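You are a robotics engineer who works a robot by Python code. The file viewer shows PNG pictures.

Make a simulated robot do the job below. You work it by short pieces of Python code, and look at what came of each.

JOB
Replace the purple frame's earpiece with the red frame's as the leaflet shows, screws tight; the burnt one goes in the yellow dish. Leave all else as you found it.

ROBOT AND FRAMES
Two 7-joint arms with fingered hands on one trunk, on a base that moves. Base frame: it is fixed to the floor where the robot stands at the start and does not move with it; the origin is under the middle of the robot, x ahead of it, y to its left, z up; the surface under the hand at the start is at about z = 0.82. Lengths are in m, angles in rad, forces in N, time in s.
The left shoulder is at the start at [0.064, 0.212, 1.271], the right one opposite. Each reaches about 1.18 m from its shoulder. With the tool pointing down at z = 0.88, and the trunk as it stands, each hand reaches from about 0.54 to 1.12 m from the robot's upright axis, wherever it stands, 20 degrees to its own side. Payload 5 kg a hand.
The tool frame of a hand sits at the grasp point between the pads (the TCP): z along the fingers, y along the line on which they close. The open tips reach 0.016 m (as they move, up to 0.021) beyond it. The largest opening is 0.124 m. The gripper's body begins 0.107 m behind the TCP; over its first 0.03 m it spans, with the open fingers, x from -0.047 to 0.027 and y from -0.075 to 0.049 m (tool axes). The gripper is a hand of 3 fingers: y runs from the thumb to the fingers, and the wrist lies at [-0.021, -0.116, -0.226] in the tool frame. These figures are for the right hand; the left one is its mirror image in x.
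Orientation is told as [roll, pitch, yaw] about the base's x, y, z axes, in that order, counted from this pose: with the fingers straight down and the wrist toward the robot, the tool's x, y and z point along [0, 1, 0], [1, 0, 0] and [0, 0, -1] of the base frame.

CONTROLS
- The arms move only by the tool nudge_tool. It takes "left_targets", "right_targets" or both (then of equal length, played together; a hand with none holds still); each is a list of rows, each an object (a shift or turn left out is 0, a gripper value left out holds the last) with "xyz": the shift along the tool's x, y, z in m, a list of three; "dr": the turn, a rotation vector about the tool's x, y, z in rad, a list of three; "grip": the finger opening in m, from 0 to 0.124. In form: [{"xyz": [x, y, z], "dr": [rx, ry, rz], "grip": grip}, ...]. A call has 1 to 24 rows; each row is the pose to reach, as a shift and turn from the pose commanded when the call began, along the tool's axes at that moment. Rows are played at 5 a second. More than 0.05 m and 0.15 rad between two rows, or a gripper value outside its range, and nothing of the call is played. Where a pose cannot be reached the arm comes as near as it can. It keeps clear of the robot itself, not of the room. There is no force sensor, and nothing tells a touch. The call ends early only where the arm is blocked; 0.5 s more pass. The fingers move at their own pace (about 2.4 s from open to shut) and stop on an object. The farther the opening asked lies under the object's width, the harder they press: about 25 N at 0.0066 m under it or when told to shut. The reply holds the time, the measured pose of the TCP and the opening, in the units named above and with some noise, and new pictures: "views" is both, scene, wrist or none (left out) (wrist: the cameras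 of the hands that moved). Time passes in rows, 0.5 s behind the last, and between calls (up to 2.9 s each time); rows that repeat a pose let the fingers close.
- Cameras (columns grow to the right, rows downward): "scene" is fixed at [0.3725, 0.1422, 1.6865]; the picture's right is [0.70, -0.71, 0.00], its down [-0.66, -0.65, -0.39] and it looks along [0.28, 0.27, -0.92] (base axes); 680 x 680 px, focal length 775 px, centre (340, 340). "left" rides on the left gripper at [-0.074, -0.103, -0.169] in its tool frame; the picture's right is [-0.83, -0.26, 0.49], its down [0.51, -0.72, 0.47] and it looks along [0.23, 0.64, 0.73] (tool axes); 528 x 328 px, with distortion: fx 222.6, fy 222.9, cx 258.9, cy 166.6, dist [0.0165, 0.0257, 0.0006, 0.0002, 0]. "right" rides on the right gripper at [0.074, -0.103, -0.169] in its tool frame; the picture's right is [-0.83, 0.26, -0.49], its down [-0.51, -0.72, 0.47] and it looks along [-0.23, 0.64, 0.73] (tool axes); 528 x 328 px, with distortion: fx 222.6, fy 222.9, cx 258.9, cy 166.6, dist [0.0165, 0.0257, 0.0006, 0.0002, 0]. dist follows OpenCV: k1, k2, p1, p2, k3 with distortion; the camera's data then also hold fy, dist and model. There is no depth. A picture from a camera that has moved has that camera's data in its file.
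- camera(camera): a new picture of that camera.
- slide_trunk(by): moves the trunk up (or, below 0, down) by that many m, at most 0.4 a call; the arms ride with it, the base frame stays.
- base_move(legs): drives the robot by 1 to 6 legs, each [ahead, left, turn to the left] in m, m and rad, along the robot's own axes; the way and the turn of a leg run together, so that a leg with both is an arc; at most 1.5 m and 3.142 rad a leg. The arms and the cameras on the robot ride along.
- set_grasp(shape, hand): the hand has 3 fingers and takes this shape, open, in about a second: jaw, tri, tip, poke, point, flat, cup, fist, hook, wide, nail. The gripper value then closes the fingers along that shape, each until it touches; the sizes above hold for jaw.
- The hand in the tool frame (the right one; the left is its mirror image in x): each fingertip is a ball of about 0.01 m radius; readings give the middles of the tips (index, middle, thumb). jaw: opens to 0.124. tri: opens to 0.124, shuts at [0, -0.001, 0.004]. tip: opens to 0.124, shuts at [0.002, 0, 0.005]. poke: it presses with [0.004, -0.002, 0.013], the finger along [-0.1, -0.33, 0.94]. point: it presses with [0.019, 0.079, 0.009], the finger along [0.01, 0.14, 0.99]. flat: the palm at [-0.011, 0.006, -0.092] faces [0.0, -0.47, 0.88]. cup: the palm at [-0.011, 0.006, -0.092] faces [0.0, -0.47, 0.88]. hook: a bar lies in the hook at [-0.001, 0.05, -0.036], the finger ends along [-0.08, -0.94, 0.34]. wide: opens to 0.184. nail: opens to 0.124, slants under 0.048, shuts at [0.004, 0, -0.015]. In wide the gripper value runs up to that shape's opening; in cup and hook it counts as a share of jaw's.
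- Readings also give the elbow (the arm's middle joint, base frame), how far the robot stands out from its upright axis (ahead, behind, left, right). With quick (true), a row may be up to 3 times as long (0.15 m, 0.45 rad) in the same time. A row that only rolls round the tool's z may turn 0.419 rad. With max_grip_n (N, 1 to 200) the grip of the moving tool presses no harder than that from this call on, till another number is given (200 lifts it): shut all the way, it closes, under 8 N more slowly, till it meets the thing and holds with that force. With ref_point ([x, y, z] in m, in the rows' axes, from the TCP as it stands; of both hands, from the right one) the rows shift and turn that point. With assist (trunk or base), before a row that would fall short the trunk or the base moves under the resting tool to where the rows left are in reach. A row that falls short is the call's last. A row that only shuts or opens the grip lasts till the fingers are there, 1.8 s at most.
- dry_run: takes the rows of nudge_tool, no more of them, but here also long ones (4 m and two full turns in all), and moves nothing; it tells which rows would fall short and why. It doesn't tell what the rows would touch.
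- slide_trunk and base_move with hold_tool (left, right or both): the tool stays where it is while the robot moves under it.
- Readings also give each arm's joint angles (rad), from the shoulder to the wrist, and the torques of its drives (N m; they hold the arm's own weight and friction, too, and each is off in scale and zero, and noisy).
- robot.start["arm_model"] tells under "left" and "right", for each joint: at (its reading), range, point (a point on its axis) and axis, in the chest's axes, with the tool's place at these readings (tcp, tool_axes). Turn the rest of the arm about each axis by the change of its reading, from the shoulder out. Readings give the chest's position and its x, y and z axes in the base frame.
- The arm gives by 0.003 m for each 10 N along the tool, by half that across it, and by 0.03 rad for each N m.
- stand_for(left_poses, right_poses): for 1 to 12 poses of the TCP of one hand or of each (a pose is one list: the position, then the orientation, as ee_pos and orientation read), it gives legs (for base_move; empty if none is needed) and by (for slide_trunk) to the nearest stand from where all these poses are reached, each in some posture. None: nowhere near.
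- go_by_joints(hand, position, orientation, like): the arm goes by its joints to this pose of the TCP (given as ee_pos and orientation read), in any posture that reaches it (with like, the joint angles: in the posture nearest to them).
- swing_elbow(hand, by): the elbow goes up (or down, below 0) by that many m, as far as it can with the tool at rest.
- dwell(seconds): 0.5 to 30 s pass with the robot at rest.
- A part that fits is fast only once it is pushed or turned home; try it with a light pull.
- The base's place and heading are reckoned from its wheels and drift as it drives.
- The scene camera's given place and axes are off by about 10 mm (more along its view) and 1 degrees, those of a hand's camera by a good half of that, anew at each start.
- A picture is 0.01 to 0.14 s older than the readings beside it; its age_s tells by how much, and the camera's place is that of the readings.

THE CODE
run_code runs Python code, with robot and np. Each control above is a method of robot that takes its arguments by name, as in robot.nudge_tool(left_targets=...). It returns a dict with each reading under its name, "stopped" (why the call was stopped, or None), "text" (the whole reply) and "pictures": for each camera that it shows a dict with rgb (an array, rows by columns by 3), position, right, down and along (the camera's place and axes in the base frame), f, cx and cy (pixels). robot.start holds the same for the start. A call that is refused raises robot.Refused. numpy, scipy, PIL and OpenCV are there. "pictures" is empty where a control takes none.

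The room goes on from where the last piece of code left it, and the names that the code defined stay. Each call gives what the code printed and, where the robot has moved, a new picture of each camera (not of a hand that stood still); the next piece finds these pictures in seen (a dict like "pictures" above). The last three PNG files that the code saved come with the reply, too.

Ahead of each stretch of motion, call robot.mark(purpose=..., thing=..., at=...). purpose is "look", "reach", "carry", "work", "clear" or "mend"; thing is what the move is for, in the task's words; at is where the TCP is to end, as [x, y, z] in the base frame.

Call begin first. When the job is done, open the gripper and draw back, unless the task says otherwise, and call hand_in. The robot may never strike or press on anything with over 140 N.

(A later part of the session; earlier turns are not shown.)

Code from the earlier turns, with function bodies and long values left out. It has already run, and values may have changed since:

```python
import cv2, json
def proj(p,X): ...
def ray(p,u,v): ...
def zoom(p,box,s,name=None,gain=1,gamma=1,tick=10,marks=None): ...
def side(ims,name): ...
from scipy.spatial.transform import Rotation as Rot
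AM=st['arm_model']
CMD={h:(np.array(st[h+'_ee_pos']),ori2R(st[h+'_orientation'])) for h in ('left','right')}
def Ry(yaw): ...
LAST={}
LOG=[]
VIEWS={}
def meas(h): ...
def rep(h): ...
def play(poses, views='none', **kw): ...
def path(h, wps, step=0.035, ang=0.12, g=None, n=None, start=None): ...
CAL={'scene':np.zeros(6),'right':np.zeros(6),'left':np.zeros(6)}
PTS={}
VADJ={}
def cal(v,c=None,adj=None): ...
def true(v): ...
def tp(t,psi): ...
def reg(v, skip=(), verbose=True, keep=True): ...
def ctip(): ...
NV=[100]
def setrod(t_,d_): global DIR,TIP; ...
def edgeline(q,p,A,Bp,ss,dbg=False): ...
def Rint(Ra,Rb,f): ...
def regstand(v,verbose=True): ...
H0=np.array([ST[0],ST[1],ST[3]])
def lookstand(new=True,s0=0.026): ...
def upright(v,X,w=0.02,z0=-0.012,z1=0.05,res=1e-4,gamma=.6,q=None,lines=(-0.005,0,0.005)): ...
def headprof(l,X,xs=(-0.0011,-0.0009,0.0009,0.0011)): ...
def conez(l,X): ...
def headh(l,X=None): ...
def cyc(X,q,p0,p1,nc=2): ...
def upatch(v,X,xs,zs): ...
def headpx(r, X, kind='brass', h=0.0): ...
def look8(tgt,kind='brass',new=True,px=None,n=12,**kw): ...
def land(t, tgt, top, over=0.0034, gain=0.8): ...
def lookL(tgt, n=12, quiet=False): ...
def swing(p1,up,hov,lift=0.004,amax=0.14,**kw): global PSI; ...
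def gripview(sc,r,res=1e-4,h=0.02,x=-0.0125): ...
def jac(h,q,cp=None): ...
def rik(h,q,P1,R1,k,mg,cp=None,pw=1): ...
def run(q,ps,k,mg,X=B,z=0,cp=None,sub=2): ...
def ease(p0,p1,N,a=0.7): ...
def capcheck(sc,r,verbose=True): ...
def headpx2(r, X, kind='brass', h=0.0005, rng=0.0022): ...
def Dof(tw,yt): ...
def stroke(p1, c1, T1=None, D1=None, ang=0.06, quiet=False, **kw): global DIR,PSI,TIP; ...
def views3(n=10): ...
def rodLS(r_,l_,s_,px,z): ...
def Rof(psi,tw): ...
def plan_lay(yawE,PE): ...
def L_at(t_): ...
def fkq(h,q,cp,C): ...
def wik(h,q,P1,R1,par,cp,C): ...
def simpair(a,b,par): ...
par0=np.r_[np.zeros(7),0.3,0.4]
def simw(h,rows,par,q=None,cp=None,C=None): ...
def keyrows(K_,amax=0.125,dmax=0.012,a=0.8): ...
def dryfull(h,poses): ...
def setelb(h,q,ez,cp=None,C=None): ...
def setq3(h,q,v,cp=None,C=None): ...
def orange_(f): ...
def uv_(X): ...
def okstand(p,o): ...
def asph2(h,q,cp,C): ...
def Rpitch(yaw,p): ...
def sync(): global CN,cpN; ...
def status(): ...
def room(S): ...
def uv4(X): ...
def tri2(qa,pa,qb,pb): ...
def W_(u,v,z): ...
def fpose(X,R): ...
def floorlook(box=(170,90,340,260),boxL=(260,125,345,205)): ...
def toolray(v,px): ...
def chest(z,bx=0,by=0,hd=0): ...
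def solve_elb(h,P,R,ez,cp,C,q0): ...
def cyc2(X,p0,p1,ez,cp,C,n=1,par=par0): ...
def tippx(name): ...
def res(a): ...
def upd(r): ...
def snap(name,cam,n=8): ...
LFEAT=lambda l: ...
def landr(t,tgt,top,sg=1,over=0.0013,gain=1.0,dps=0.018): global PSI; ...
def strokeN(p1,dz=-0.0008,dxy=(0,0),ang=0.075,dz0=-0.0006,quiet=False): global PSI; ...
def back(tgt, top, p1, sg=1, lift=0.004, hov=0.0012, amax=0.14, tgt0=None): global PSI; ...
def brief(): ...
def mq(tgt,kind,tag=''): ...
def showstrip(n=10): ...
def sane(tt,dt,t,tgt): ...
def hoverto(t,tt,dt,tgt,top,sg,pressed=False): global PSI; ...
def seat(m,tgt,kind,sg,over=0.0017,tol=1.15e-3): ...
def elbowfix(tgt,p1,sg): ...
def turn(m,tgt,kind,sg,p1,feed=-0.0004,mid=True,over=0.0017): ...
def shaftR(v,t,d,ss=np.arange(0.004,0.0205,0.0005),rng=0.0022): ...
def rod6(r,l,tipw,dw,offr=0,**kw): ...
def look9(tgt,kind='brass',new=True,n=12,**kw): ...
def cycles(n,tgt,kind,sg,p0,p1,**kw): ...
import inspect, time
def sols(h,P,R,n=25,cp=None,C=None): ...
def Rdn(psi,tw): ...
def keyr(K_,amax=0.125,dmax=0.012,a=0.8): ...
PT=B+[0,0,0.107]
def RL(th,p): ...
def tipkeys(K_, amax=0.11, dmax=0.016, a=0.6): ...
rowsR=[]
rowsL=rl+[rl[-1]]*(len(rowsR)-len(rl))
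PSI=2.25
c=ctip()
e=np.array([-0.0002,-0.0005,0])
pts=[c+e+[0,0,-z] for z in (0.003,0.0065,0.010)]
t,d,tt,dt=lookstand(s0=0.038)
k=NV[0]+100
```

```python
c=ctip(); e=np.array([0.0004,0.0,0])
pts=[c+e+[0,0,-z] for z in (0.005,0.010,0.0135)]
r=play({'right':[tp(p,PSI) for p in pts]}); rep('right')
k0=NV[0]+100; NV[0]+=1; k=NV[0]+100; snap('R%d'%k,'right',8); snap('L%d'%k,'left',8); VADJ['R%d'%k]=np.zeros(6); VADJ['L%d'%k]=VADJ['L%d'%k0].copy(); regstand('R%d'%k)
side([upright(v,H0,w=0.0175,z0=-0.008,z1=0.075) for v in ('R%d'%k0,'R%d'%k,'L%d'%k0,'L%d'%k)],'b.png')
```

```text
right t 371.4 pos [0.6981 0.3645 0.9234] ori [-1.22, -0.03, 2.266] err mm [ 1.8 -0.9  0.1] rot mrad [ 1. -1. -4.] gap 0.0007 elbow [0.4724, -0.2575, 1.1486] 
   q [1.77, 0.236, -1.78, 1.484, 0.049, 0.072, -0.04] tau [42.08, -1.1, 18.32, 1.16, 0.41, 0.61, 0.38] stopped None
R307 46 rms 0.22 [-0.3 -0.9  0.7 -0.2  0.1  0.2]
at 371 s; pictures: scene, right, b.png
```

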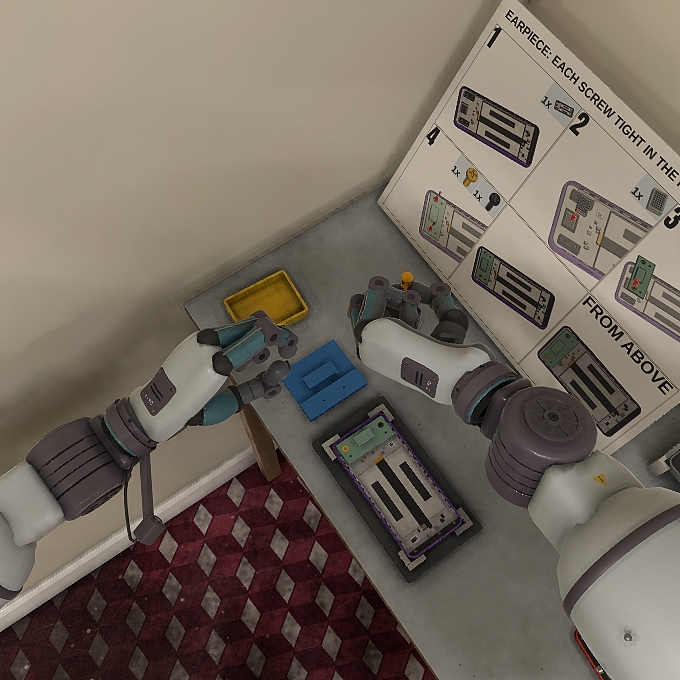

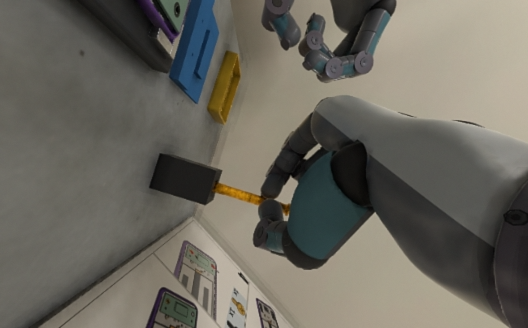

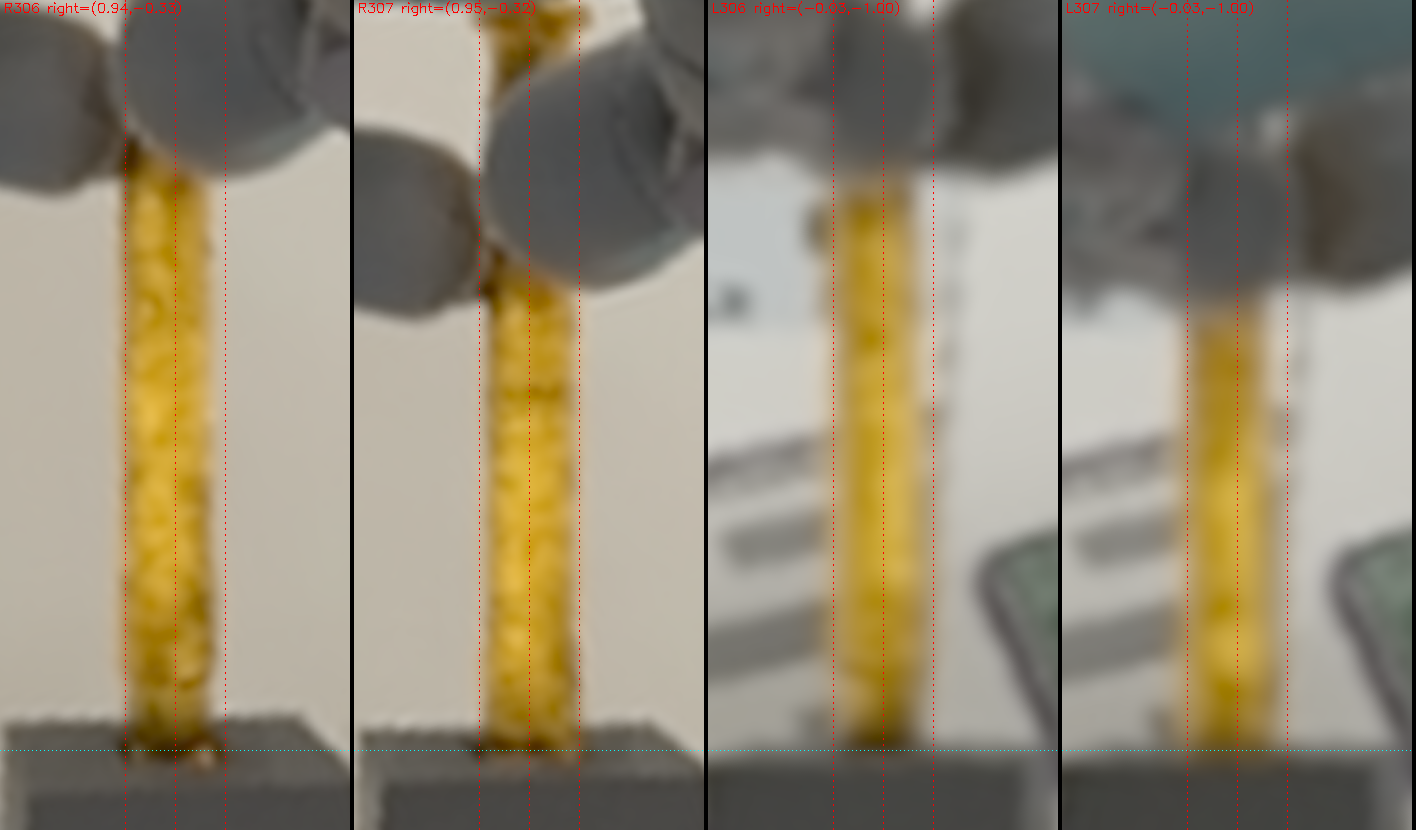

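```python
robot.mark(purpose='clear',thing='screwdriver',at=[float(x) for x in CMD['right'][0]])
upd(robot.set_grasp(shape='tip',hand='right')); rep('right')
NV[0]+=1; k=NV[0]+100
for c in('right','left','scene'): snap(c[0].upper()+'%d'%k,c,12)
VADJ['R%d'%k]=np.zeros(6); VADJ['L%d'%k]=VADJ['L306'].copy(); regstand('R%d'%k); regstand('L%d'%k)
side([upright(v,H0,w=0.0175,z0=-0.008,z1=0.08) for v in ('R%d'%k,'L%d'%k,'R118','L118')],'b.png'); print(k,LAST['right_fingertips'])
```

```text
right t 372.3 pos [0.6978 0.3634 0.9225] ori [-1.22, -0.03, 2.266] err mm [ 1.5 -2.  -0.8] rot mrad [ 1. -1. -4.] gap 0.1185 elbow [0.4711, -0.2589, 1.1459] 
   q [1.768, 0.236, -1.78, 1.482, 0.047, 0.072, -0.04] tau [45.03, -0.94, 20.07, 1.67, 0.35, 0.81, 0.37] stopped None
R308 46 rms 0.38 [-0.1 -0.7  0.3 -0.2  0.1  0.2]
L308 46 rms 0.30 [-0.1  0.9 -0.  -0.  -0.   0.1]
308 [[0.0001, 0.07, 0.0029], [-0.0132, -0.0046, -0.0567], [0.0021, -0.0679, 0.0026]]
at 372 s; pictures: scene, right, b.png
```

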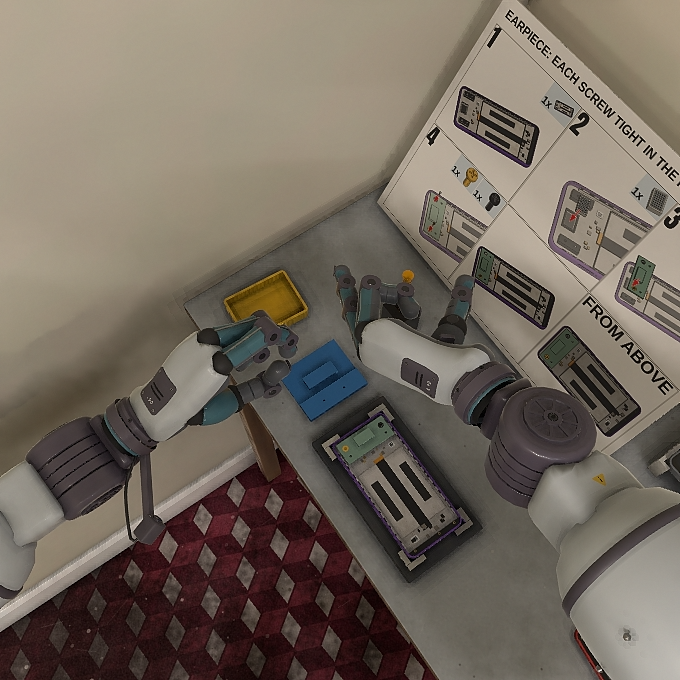

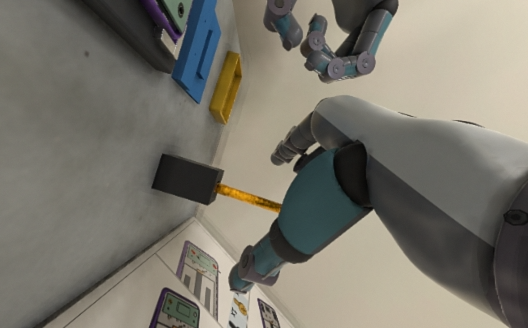

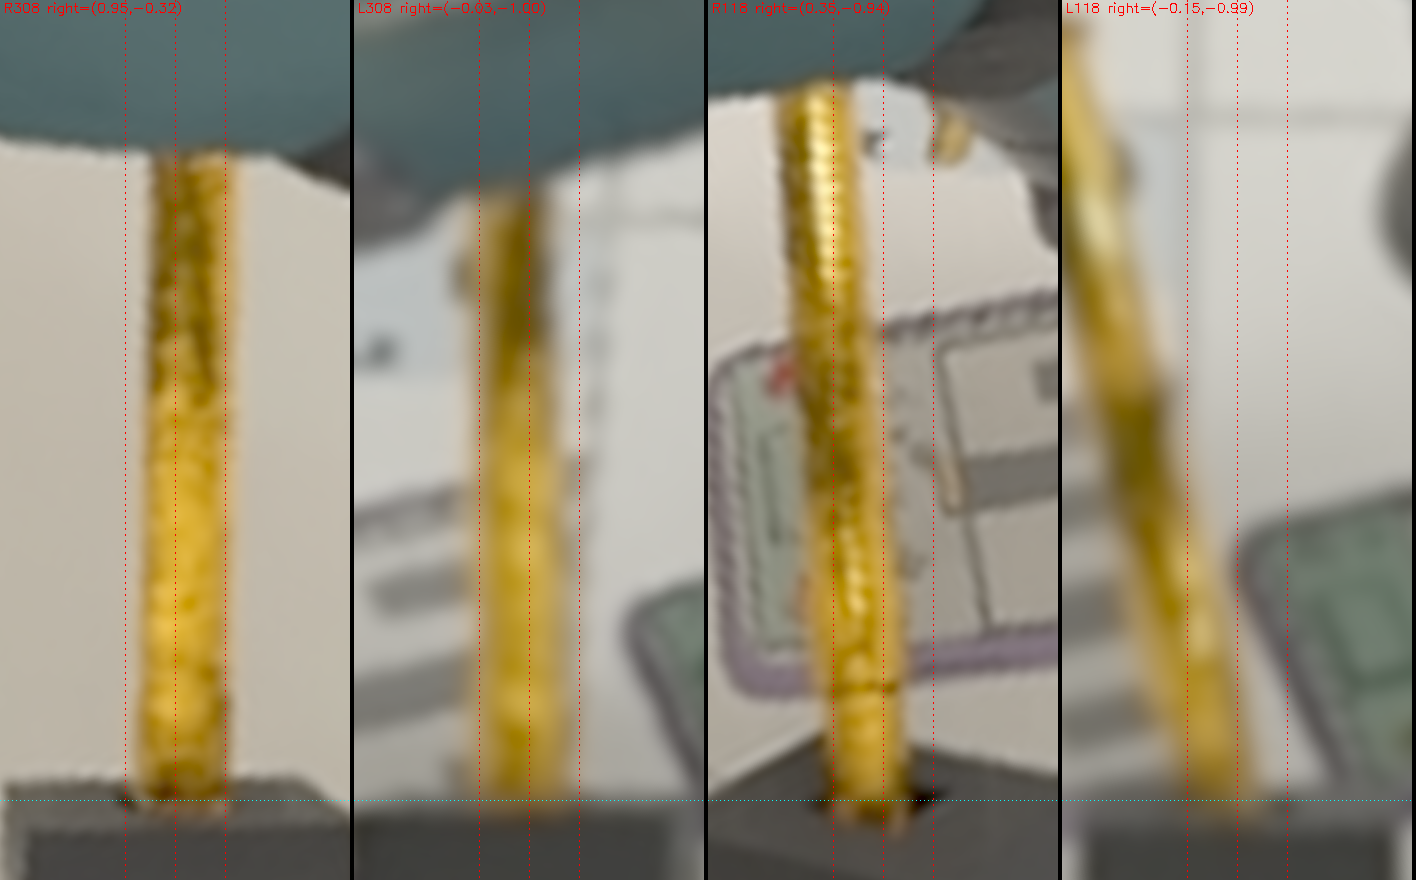

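```python
print([v for v in VIEWS if v[0]=='S'][:8])
def capblob(sc,uv):
    f=VIEWS[sc]['fl']
    for it in range(6):
        u0,v0=np.round(uv).astype(int); vv,uu=np.mgrid[v0-8:v0+9,u0-8:u0+9]; w=np.clip(f[vv,uu,0]-f[vv,uu,2]-90,0,40)*np.clip(6-np.hypot(uu-uv[0],vv-uv[1]),0,1); uv=np.array([(w*uu).sum(),(w*vv).sum()])/w.sum()
    return uv
side([zoom(VIEWS[v],(385,262,425,322),8,tick=10) for v in ('S0','S308')],'a.png')
qr,ql=cal('R308'),cal('L308'); tw_=H0-[0,0,0.046]; dw=np.array([0,0,-1.]); ss=np.arange(0.052,0.1,0.001)
for it in range(2):
    p1=edgeline(qr,VIEWS['R308'],tw_,tw_-dw,ss); p2=edgeline(ql,VIEWS['L308'],tw_,tw_-dw,ss); d=np.cross(p1[0],p2[0]); d/=np.linalg.norm(d); d*=np.sign(d@dw); tw_=np.linalg.solve(np.array([p1[0],p2[0],dw]),[p1[1],p2[1],dw@tw_]); dw=d
print(tw_,dw)
uv=capblob('S308',np.array([408.,276])); qs=cal('S308'); dr=ray(qs,*uv); A=np.c_[dr,dw]; s=np.linalg.lstsq(A,tw_-qs['position'],rcond=None)[0]; print(uv,qs['position']+dr*s[0],tw_-dw*s[1])
qR=np.array(LAST['right_joint angles'])
PS=np.r_[H0[:2],0.96]
rows=keyr([(CMD['right'][0],2.25,20),(CMD['right'][0]+[0,-0.003,0.025],2.2,45),(PS,2.0,90)]); o=simw('right',rows,par0); print(np.round(o[[0,len(o)//2,-1]],2)); q=o[-1][:7]
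o=simw('right',keyr([(PS,2.0,90),(PS+[0,0,0.045],2.0,90),(PT+[0,0,0.02],2.0,90),(PT,2.0,90)]),par0,q); print(np.round(o[-1],2)); qs0=o[-1][:7]
for a,b in ((2.0,8.28),(1.4,7.68),(0.4,6.68),(2.0,7.0)):
    q=qs0; cur=2.0; print('range',a,b)
    for cyc in range(3):
        for end in (b,a):
            ps=np.linspace(cur,end,int(abs(end-cur)/0.1)+1)[1:]; o=simw('right',[(PT,Ry(p)) for p in ps],par0,q); st=np.abs(np.diff(np.vstack([q,o[:,:7]]),axis=0)).max(); q=o[-1][:7]; cur=end
            rg=np.array(AM['right']['range']); mg=np.minimum(o[:,:7]-rg[:,0],rg[:,1]-o[:,:7]).min(0)
            print('  to %.1f'%end,np.round(o[-1,:8],2),'err %.3f step %.2f'%(o[:,8].max(),st),'margin %.2f (j%d)'%(mg.min(),mg.argmin()+1))
```

```text
['S0', 'S1', 'S2', 'S3', 'S4', 'S5', 'S6', 'S7']
[0.6934 0.3565 0.8263] [-0.0134 -0.0299 -0.9995]
[407.7511 274.5951] [0.6956 0.3592 0.9469] [0.695  0.3601 0.9469]
[[ 1.9   0.2  -1.9   1.5   0.12  0.03  0.06  1.2   0.  ]
 [ 2.4  -0.18 -2.47  1.29  0.5   0.44  0.73  1.42  0.  ]
 [ 2.28 -0.33 -2.56  0.83  0.2   1.01  1.52  1.36  0.  ]]
[ 2.38 -0.01 -2.25  1.56 -0.3   0.58  1.83  1.42  0.  ]
range 2.0 8.28
  to 8.3 [ 1.74  0.15 -1.41  1.52 -1.43  1.16 -3.    1.15] err 0.689 step 0.41 margin 0.00 (j7)
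  to 2.0 [ 2.18  0.11 -1.98  1.56 -0.83  0.72  2.19  1.33] err 0.580 step 0.17 margin 0.00 (j6)
  to 8.3 [ 1.74  0.15 -1.41  1.52 -1.43  1.16 -3.    1.15] err 0.689 step 0.39 margin 0.00 (j7)
  to 2.0 [ 2.18  0.11 -1.98  1.56 -0.83  0.72  2.19  1.33] err 0.580 step 0.17 margin 0.00 (j6)
  to 8.3 [ 1.74  0.15 -1.41  1.52 -1.43  1.16 -3.    1.15] err 0.689 step 0.39 margin 0.00 (j7)
  to 2.0 [ 2.18  0.11 -1.98  1.56 -0.83  0.72  2.19  1.33] err 0.580 step 0.17 margin 0.00 (j6)
range 1.4 7.68
  to 7.7 [ 2.41  0.05 -2.22  1.77 -1.37  0.27 -2.93  1.43] err 0.000 step 0.39 margin 0.05 (j2)
  to 1.4 [ 2.55 -0.07 -2.39  1.77 -0.59  0.1   2.71  1.49] err 0.000 step 0.39 margin 0.09 (j2)
  to 7.7 [ 2.4   0.06 -2.22  1.77 -1.39  0.28 -2.93  1.43] err 0.000 step 0.38 margin 0.07 (j7)
  to 1.4 [ 2.55 -0.07 -2.39  1.77 -0.59  0.1   2.71  1.49] err 0.000 step 0.39 margin 0.09 (j2)
  to 7.7 [ 2.4   0.06 -2.22  1.77 -1.39  0.28 -2.93  1.43] err 0.000 step 0.38 margin 0.07 (j7)
  to 1.4 [ 2.55 -0.07 -2.39  1.77 -0.59  0.1   2.71  1.49] err 0.000 step 0.39 margin 0.09 (j2)
range 0.4 6.68
  to 6.7 [ 2.34 -0.   -2.07  1.9  -2.15  1.01 -1.35  1.4 ] err 0.000 step 0.09 margin 0.05 (j2)
  to 0.4 [ 2.86 -0.4  -2.52  1.9   0.96 -0.37  2.44  1.57] err 0.063 step 0.24 margin 0.00 (j2)
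  to 6.7 [ 2.35 -0.01 -2.08  1.9  -2.14  1.   -1.34  1.41] err 0.000 step 0.11 margin 0.02 (j2)
  to 0.4 [ 2.86 -0.4  -2.52  1.9   0.96 -0.37  2.44  1.57] err 0.063 step 0.24 margin 0.00 (j2)
  to 6.7 [ 2.35 -0.01 -2.08  1.9  -2.14  1.   -1.34  1.41] err 0.000 step 0.11 margin 0.02 (j2)
  to 0.4 [ 2.86 -0.4  -2.52  1.9   0.96 -0.37  2.44  1.57] err 0.063 step 0.24 margin 0.00 (j2)
range 2.0 7.0
  to 7.0 [ 2.35  0.05 -2.1   1.9  -2.17  0.77 -1.64  1.41] err 0.000 step 0.09 margin 0.05 (j2)
  to 2.0 [ 2.24  0.08 -2.07  1.56 -0.68  0.66  2.09  1.36] err 0.000 step 0.10 margin 0.09 (j2)
  to 7.0 [ 2.34  0.06 -2.09  1.9  -2.17  0.78 -1.65  1.4 ] err 0.000 step 0.10 margin 0.07 (j2)
  to 2.0 [ 2.24  0.08 -2.07  1.56 -0.68  0.66  2.1   1.36] err 0.000 step 0.10 margin 0.09 (j2)
  to 7.0 [ 2.34  0.06 -2.09  1.9  -2.17  0.78 -1.65  1.4 ] err 0.000 step 0.10 margin 0.07 (j2)
  to 2.0 [ 2.24  0.08 -2.07  1.56 -0.68  0.66  2.1   1.36] err 0.000 step 0.10 margin 0.09 (j2)
at 372 s; pictures: a.png
```

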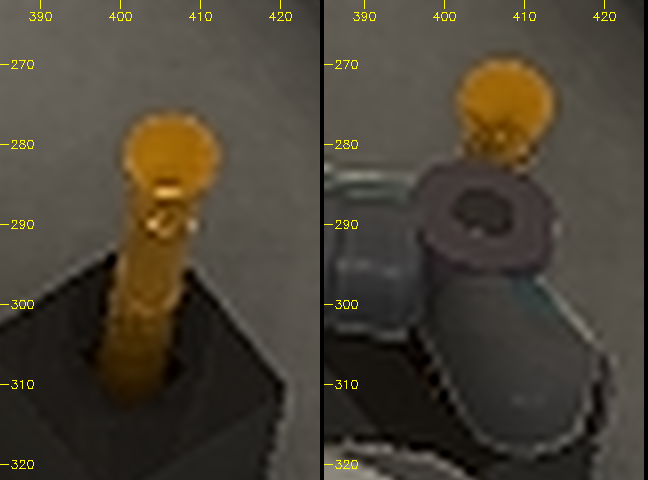

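```python
L_=[(k,round(v['log']['t'],1)) for k,v in VIEWS.items() if 'log' in v and k[0]=='R' and v['log']['t']<60]; print(L_)
sel=[k for k,t in L_ if 20<t<41]
side([zoom(VIEWS[k],(190,110,370,290),2.5,tick=20,gamma=.7) for k in sel[:4]],'a.png')
tl=[(d['t'],d['right_finger_gap'],np.round(np.array(d['right_fingertips'])[[0,2]]*1e3,1).tolist()) for d in LOG if d.get('right_shape')=='tip']; print(tl)
for y in (1.2,1.5,1.8):
    rows=keyr([(CMD['right'][0],2.25,20),(CMD['right'][0]+[0,-0.003,0.025],2.1,45),(PS,y,90)]); o=simw('right',rows,par0); print(y,len(rows),np.round(o[-1],2),o[:,8].max().round(3)); print(dryfull('right',rows)['text'][:200])
```

```text
[('R0', 0.0), ('R1', 2.6), ('R2', 4.7), ('R3', 6.0), ('R4', 8.1), ('R5', 9.2), ('R6', 14.8), ('R7', 22.8), ('R8', 30.8), ('R9', 36.2), ('R10', 40.3), ('R11', 52.1), ('R12', 57.5)]
[(14.8, 0.1135, [[0.8, 67.1, 3.8], [0.4, -71.4, 3.1]]), (22.8, 0.0228, [[2.3, 21.9, 5.2], [-0.5, -23.0, 2.9]]), (30.8, 0.004, [[7.9, 8.3, 4.8], [-2.7, -11.9, 1.2]]), (36.2, 0.0019, [[5.3, -1.1, 1.9], [-2.0, -13.8, 2.5]]), (40.3, 0.0407, [[0.7, 30.3, 4.9], [-0.3, -31.2, 3.5]]), (51.2, 0.0407, [[0.7, 30.3, 4.9], [-0.3, -31.2, 3.5]]), (372.3, 0.1185, [[0.1, 70.0, 2.9], [2.1, -67.9, 2.6]])]
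1.2 15 [ 2.5  -0.32 -2.57  1.27  0.28  0.32  2.15  1.45  0.03] 0.043
every row is in reach
right fingertips at the last pose, as now bent (base frame): [[0.72, 0.421, 0.957], [0.706, 0.347, 1.017], [0.668, 0.292, 0.957]]
1.5 13 [ 2.43 -0.29 -2.57  1.14  0.29  0.55  1.85  1.42  0.01] 0.034
every row is in reach
right fingertips at the last pose, as now bent (base frame): [[0.7, 0.425, 0.957], [0.708, 0.35, 1.017], [0.688, 0.287, 0.957]]
1.8 12 [ 2.35 -0.31 -2.56  0.97  0.25  0.82  1.64  1.39  0.  ] 0.027
every row is in reach
right fingertips at the last pose, as now bent (base frame): [[0.679, 0.424, 0.957], [0.708, 0.354, 1.017], [0.708, 0.288, 0.957]]
at 372 s; pictures: scene, a.png
```

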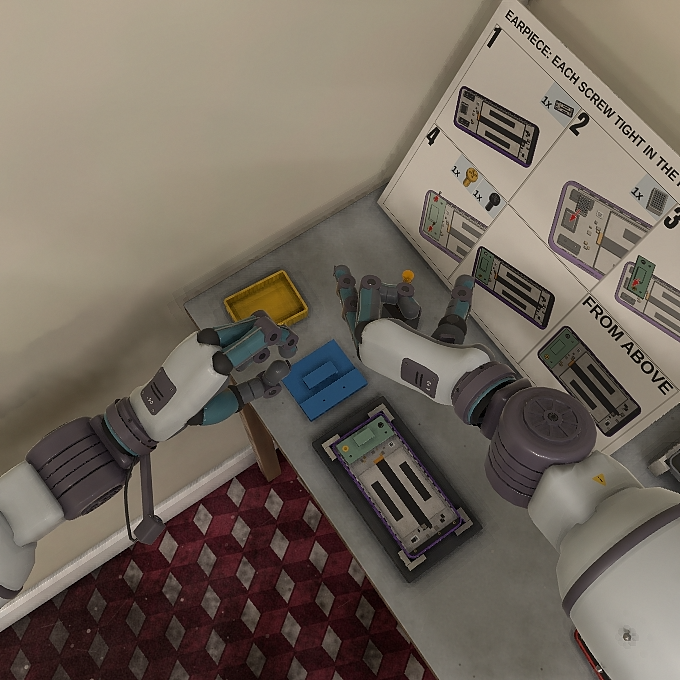

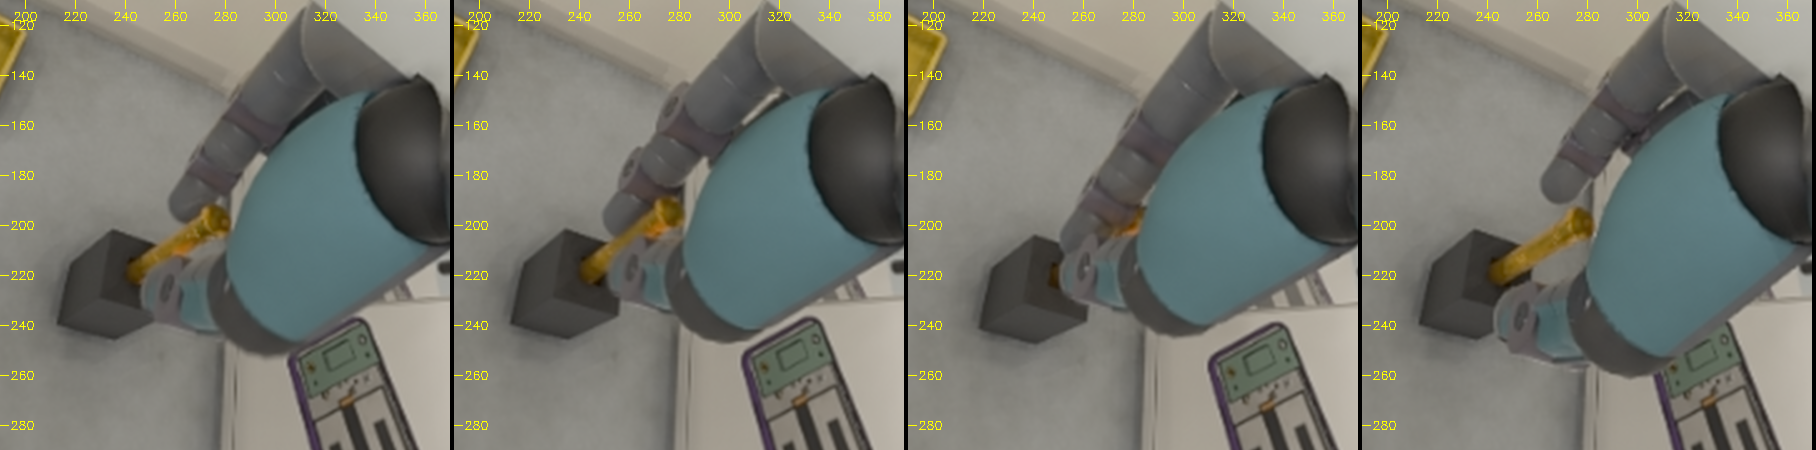

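```python
CAPW=np.array([0.6953,0.3597,0.947]); DW=dw.copy()
def Ralign(psi,dw):
    ax=np.cross([0,0,-1.],dw); s=np.linalg.norm(ax); return (Rot.from_rotvec(ax/s*np.arcsin(s)).as_matrix() if s>1e-9 else np.eye(3))@Ry(psi)
XC=0.0015
Rg=Ralign(1.8,DW); Pg=CAPW-Rg@np.array([XC,0,-0.012])
Ppre=Pg-0.024*DW
robot.mark(purpose='reach',thing='screwdriver',at=[float(x) for x in Ppre])
upd(robot.set_grasp(shape='tip',hand='left'))
rows=path('right',[(CMD['right'][0]+[0,-0.002,0.028],Rint(CMD['right'][1],Rg,0.42)),(Ppre,Rg)],ang=0.11)
n=len(rows); rowsR=[(p,R,float(np.interp(i,[0,3,n-1],[0.105,0.07,0.026])) if i<n-5 else 0.026) for i,(p,R,g) in enumerate(rows)]
rowsL=[(CMD['left'][0],CMD['left'][1],0.026)]*n
print(n); r=play({'right':rowsR,'left':rowsL}); rep('right'); rep('left'); print(LAST['right_fingertips'],LAST['left_fingertips'],LAST['chest position'])
NV[0]+=1; k=NV[0]+100
for c in('right','left','scene'): snap(c[0].upper()+'%d'%k,c,12)
VADJ['R%d'%k]=np.zeros(6); VADJ['L%d'%k]=VADJ['L308'].copy(); regstand('L%d'%k)
side([zoom(VIEWS['R%d'%k],(200,160,300,260),6,tick=10,gamma=.7,marks=proj(cal('R%d'%k),np.array([CAPW,H0]))),upright('L%d'%k,H0,w=0.035,z0=-0.008,z1=0.112,res=2e-4)],'a.png'); print(k)
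```

```text
15
right t 376.8 pos [0.6988 0.3594 0.9588] ori [0.02, 0.022, 1.804] err mm [ 1.9 -1.  -0.2] rot mrad [4. 1. 4.] gap 0.027 elbow [0.4543, -0.0186, 1.3682] 
   q [2.302, -0.295, -2.496, 0.906, 0.103, 0.867, 1.731] tau [48.76, 7.92, 8.63, -11.23, 1.26, 0.18, 0.22] stopped None
left t 376.8 pos [0.5572 0.3937 0.9061] ori [-0.538, -1.135, 0.248] err mm [ 2.2 -1.3  1.1] rot mrad [3. 6. 1.] gap 0.0254 elbow [-0.1242, 0.5107, 0.891] 
   q [0.0, 0.588, 0.152, 2.044, 0.368, 0.227, 0.461] tau [5.5, 18.11, 9.63, 15.13, 0.21, 1.9, 0.0] stopped None
[[0.0018, 0.0234, 0.0053], [-0.0125, -0.0045, -0.0559], [0.0004, -0.024, 0.0038]] [[-0.002, 0.0226, 0.0047], [0.0131, -0.005, -0.0567], [-0.0001, -0.0243, 0.0033]] [-0.0051, 0.0308, 1.2705]
L309 46 rms 0.31 [-0.1  0.8  0.6  0.  -0.   0.1]
309
at 377 s; pictures: scene, right, left, a.png
```

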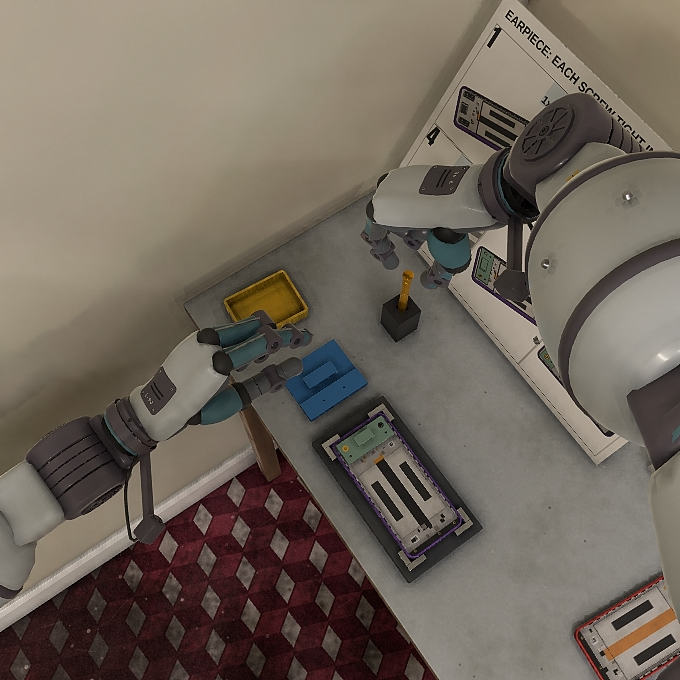

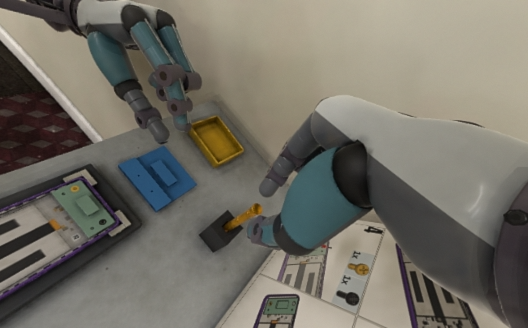

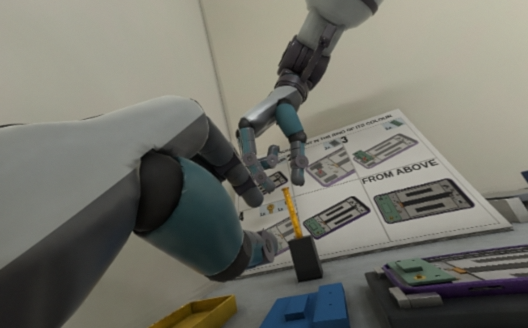

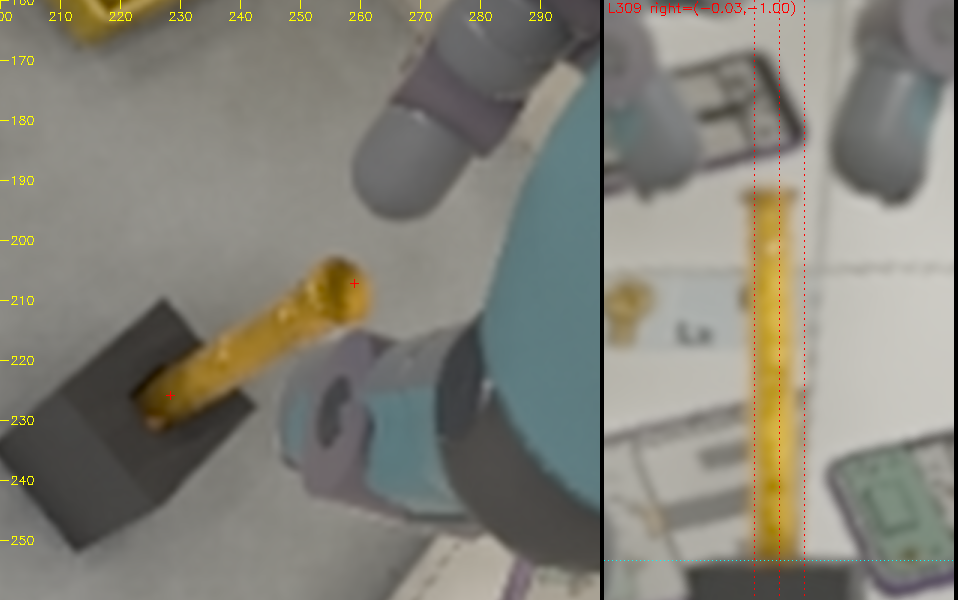

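```python
print({k:np.round(v,4).tolist() for k,v in PTS.items()})
reg('R309')
```

```text
{'brass': [0.5337, 0.2931, 0.8417], 'black': [0.5809, 0.2841, 0.8417], 'pinb': [0.5318, 0.2832, 0.8416], 'pink': [0.579, 0.2742, 0.8416], 'hole1': [0.5604, 0.3534, 0.828], 'hole2': [0.5879, 0.3482, 0.828], 'sp1': [0.6184, 0.2567, 0.8201], 'sp2': [0.7018, 0.2276, 0.8199], 'sp3': [0.6359, 0.2024, 0.82], 'sp4': [0.5261, 0.3874, 0.8201], 'sp5': [0.6252, 0.3686, 0.8201], 'sp6': [0.5452, 0.4244, 0.8202], 'strB': [0.5618, 0.2144, 0.84]}
R309 ['brass', 'black', 'pinb', 'pink', 'hole1', 'hole2', 'sp4', 'sp5'] rms 0.15 [ 1.2  0.5  2.8  0.5 -0.6 -0.1]
at 377 s; pictures: none, as the robot has not moved
```

```python
def circ(q,X,r,n=16):
    v=X-q['position']; v/=np.linalg.norm(v); a=np.cross(v,[0.1,0.2,1]); a/=np.linalg.norm(a); b=np.cross(v,a); t=np.arange(n)*2*np.pi/n
    return proj(q,X+r*(np.cos(t)[:,None]*a+np.sin(t)[:,None]*b))
def zm(v,c,h,s,pts,gamma=.7):
    im=zoom(VIEWS[v],(c[0]-h,c[1]-h,c[0]+h,c[1]+h),s,gamma=gamma,tick=10)
    for p in pts: cv2.circle(im,(int(round((p[0]-c[0]+h)*s)),int(round((p[1]-c[1]+h)*s))),1,(255,0,0),-1)
    return im
reg('S309')
P,R=meas('right'); F=[P+R@np.array(x) for x in ([0.0018,0.0234,0.005],[0.0,-0.024,0.0033])]
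ims=[]
for v,h,s in (('R309',36,7),('L309',24,10.5),('S309',42,6)):
    q=cal(v); pts=np.vstack([circ(q,f,0.0088) for f in F]+[proj(q,CAPW+0.006*np.array([[np.cos(a),np.sin(a),0] for a in np.arange(12)*np.pi/6]))]); ims.append(zm(v,np.round(proj(q,CAPW+[0,0,0.003])),h,s,pts))
side(ims,'a.png')
print(CAL, VADJ['S309'])
```

```text
S309 ['black', 'pink', 'hole1', 'hole2', 'sp1', 'sp2', 'sp3', 'sp4', 'sp5', 'strB'] rms 0.11 [0. 0. 0. 0. 0. 0.]
{'scene': array([-0.003 ,  0.0035,  0.006 , -0.0035,  0.0033, -0.0005]), 'right': array([-0.0033,  0.0019, -0.0117, -0.0126,  0.0092, -0.0055]), 'left': array([-0.0026, -0.0024,  0.0073,  0.0024,  0.0005, -0.0026])} [0. 0. 0. 0. 0. 0.]
at 377 s; pictures: a.png
```

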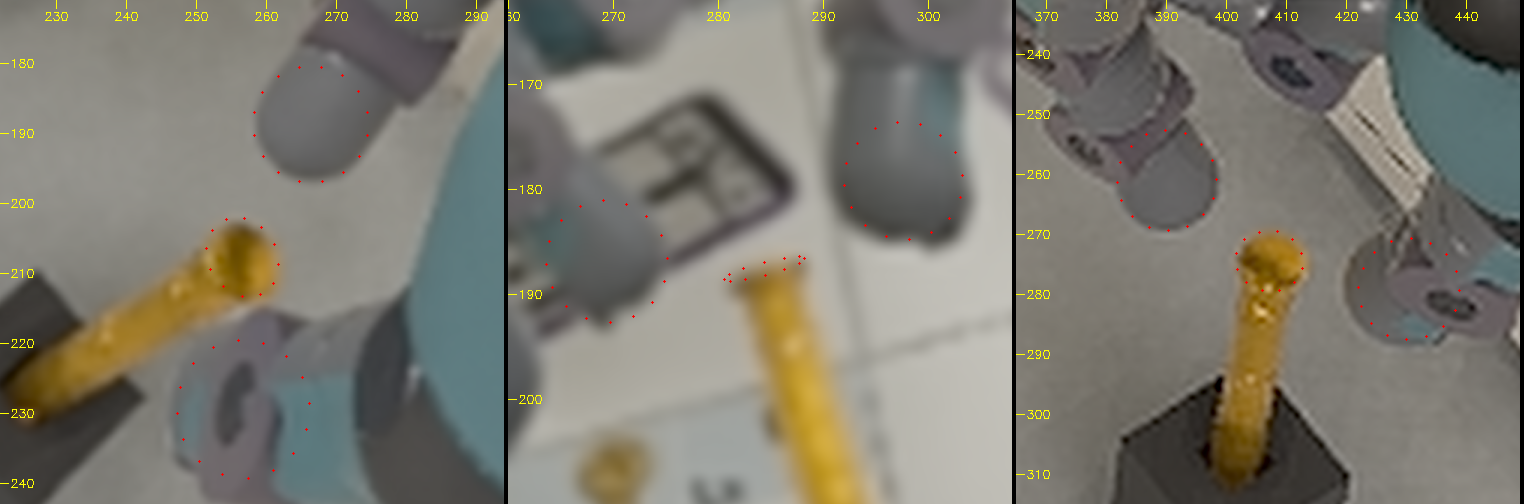

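```python
# fold the registration into the right camera's mount calibration
CALR_OLD=CAL['right'].copy()
q=cal('R309'); p=VIEWS['R309']; A=np.array([p['right'],p['down'],p['along']]).T; u_,_,vt=np.linalg.svd(A); A=u_@vt
CAL['right']=np.r_[A.T@(q['position']-p['position']),Rot.from_matrix(A.T@np.array([q['right'],q['down'],q['along']]).T).as_rotvec()]; VADJ['R309']=np.zeros(6); print(CAL['right'])
XC=0.0018
P,R=meas('right'); err=P-CMD['right'][0]; Pg=CAPW-Rg@np.array([XC,-0.0003,-0.012]); Pc=Pg-np.r_[err[:2],0.0]
robot.mark(purpose='reach',thing='screwdriver',at=[float(x) for x in Pg])
P0=CMD['right'][0]; rows=[(np.r_[(P0+(Pc-P0)*min(1,f*1.6))[:2],(P0+(Pc-P0)*f)[2]],Rg,0.018) for f in (0.25,0.6,0.88,1)]
r=play({'right':rows}); rep('right'); print(LAST['right_fingertips'])
def look3(cams=('right','left','scene'),n=10):
    NV[0]+=1; k=NV[0]+100
    for c in cams: snap(c[0].upper()+'%d'%k,c,n)
    return k
k=look3(); reg('R%d'%k); reg('S%d'%k); VADJ['L%d'%k]=VADJ['L309'].copy(); regstand('L%d'%k)
P,R=meas('right'); ft=np.array(LAST['right_fingertips']); F=[P+R@ft[0],P+R@ft[2]]
ims=[]
for v,h,s in (('R%d'%k,36,7),('L%d'%k,24,10.5),('S%d'%k,42,6)):
    q=cal(v); pts=np.vstack([circ(q,f,rr) for f,rr in zip(F,(0.0087,0.0098))]+[proj(q,CAPW+0.006*np.array([[np.cos(a),np.sin(a),0] for a in np.arange(12)*np.pi/6]))]); ims.append(zm(v,np.round(proj(q,P)),h,s,pts))
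side(ims,'a.png'); print('cap in tool',np.round(R.T@(CAPW-P)*1e3,1))
```

```text
[-0.0011  0.0011 -0.0134 -0.0126  0.0099 -0.0057]
right t 378.0 pos [0.6957 0.3595 0.9332] ori [0.019, 0.022, 1.804] err mm [ 0.8 -1.5 -1.8] rot mrad [4. 0. 4.] gap 0.0175 elbow [0.4644, -0.0323, 1.3391] 
   q [2.222, -0.262, -2.402, 0.894, -0.063, 0.845, 1.789] tau [48.28, 6.83, 10.6, -10.73, 1.21, 0.33, 0.35] stopped None
[[0.0025, 0.0164, 0.0043], [-0.0124, -0.0038, -0.0567], [-0.0004, -0.0178, 0.003]]
R310 ['brass', 'black', 'pinb', 'pink', 'hole1', 'hole2', 'sp4', 'sp5'] rms 0.15 [ 1.1 -0.7 -0.1 -0.2 -1.2 -0.3]
S310 ['black', 'pink', 'hole1', 'hole2', 'sp1', 'sp2', 'sp3', 'sp4', 'sp5', 'strB'] rms 0.11 [0. 0. 0. 0. 0. 0.]
L310 46 rms 0.32 [-0.1  0.4  0.7 -0.  -0.1  0.1]
cap in tool [  0.6  -0.  -13.8]
at 378 s; pictures: scene, right, a.png
```

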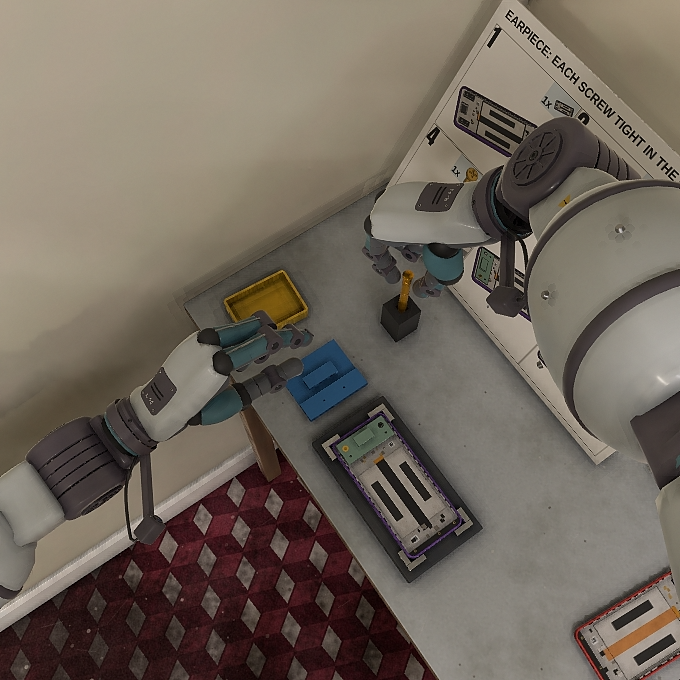

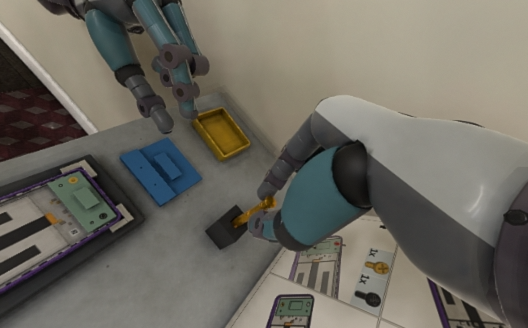

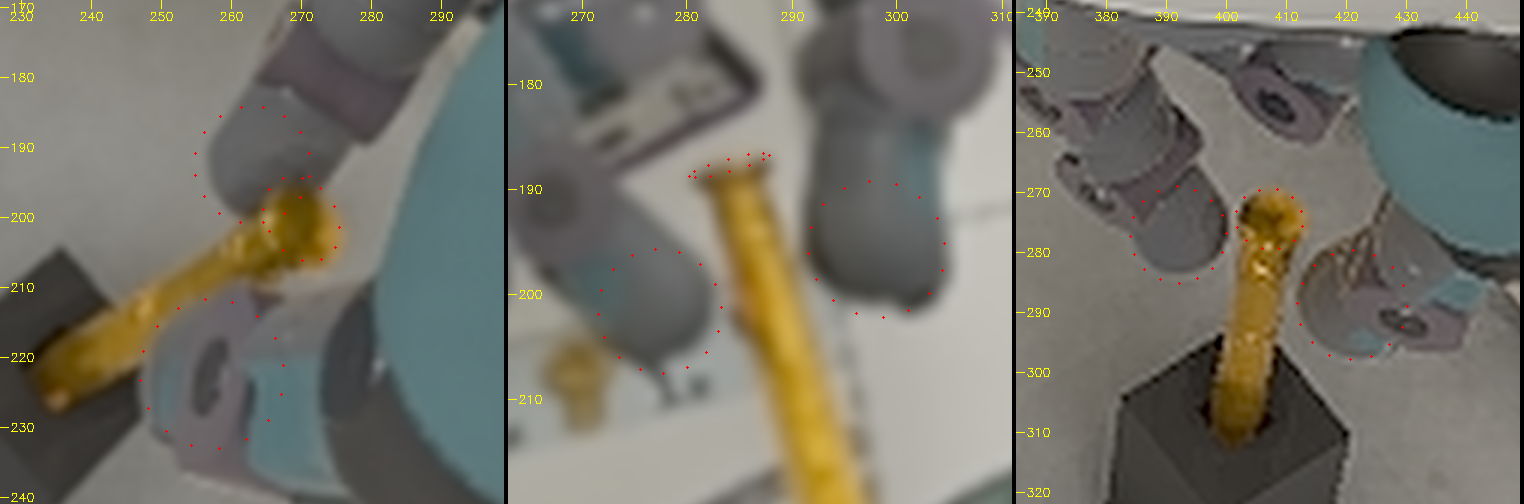

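```python
Pc=CMD['right'][0]+Rg@np.array([0,0.0007,0])
r=play({'right':[(Pc,Rg,0.0)]},max_grip_n=5); rep('right'); print(LAST['right_fingertips'])
k=look3(); reg('R%d'%k); reg('S%d'%k); VADJ['L%d'%k]=VADJ['L309'].copy(); regstand('L%d'%k)
def overlay(k,extra=None,hs=((36,7),(24,10.5),(42,6))):
    P,R=true('R%d'%k); ft=np.array(LAST['right_fingertips']); F=[P+R@ft[0],P+R@ft[2]]; ims=[]
    for v,(h,s) in zip(('R%d'%k,'L%d'%k,'S%d'%k),hs):
        if v not in VIEWS: continue
        q=cal(v); pts=[circ(q,f,rr) for f,rr in zip(F,(0.0087,0.0098))]
        if extra is not None: pts.append(proj(q,np.atleast_2d(extra)))
        ims.append(zm(v,np.round(proj(q,P)),h,s,np.vstack(pts)))
    side(ims,'a.png')
overlay(k,CAPW+0.006*np.array([[np.cos(a),np.sin(a),0] for a in np.arange(12)*np.pi/6]))
P,R=true('R%d'%k); print('cap in tool',np.round(R.T@(CAPW-P)*1e3,1))
```

```text
right t 379.3 pos [0.6961 0.3591 0.9338] ori [0.019, 0.022, 1.804] err mm [ 1.3 -2.6 -1.1] rot mrad [4. 0. 4.] gap 0.0069 elbow [0.4651, -0.036, 1.3401] 
   q [2.225, -0.255, -2.382, 0.897, -0.089, 0.845, 1.803] tau [47.9, 5.89, 10.15, -11.25, 1.16, 0.17, 0.32] stopped None
[[0.0038, 0.0128, 0.0051], [-0.0131, -0.0038, -0.0631], [0.0005, -0.0131, 0.0033]]
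R311 ['brass', 'black', 'pinb', 'pink', 'hole1', 'hole2', 'sp4', 'sp5'] rms 0.14 [ 0.4 -0.2 -0.9 -0.1 -1.   0.3]
S311 ['black', 'pink', 'hole1', 'hole2', 'sp1', 'sp2', 'sp3', 'sp4', 'sp5', 'strB'] rms 0.11 [0. 0. 0. 0. 0. 0.]
L311 46 rms 0.33 [-0.1  1.   0.1  0.1  0.1  0.1]
cap in tool [  0.7   0.1 -14. ]
at 379 s; pictures: scene, right, a.png
```

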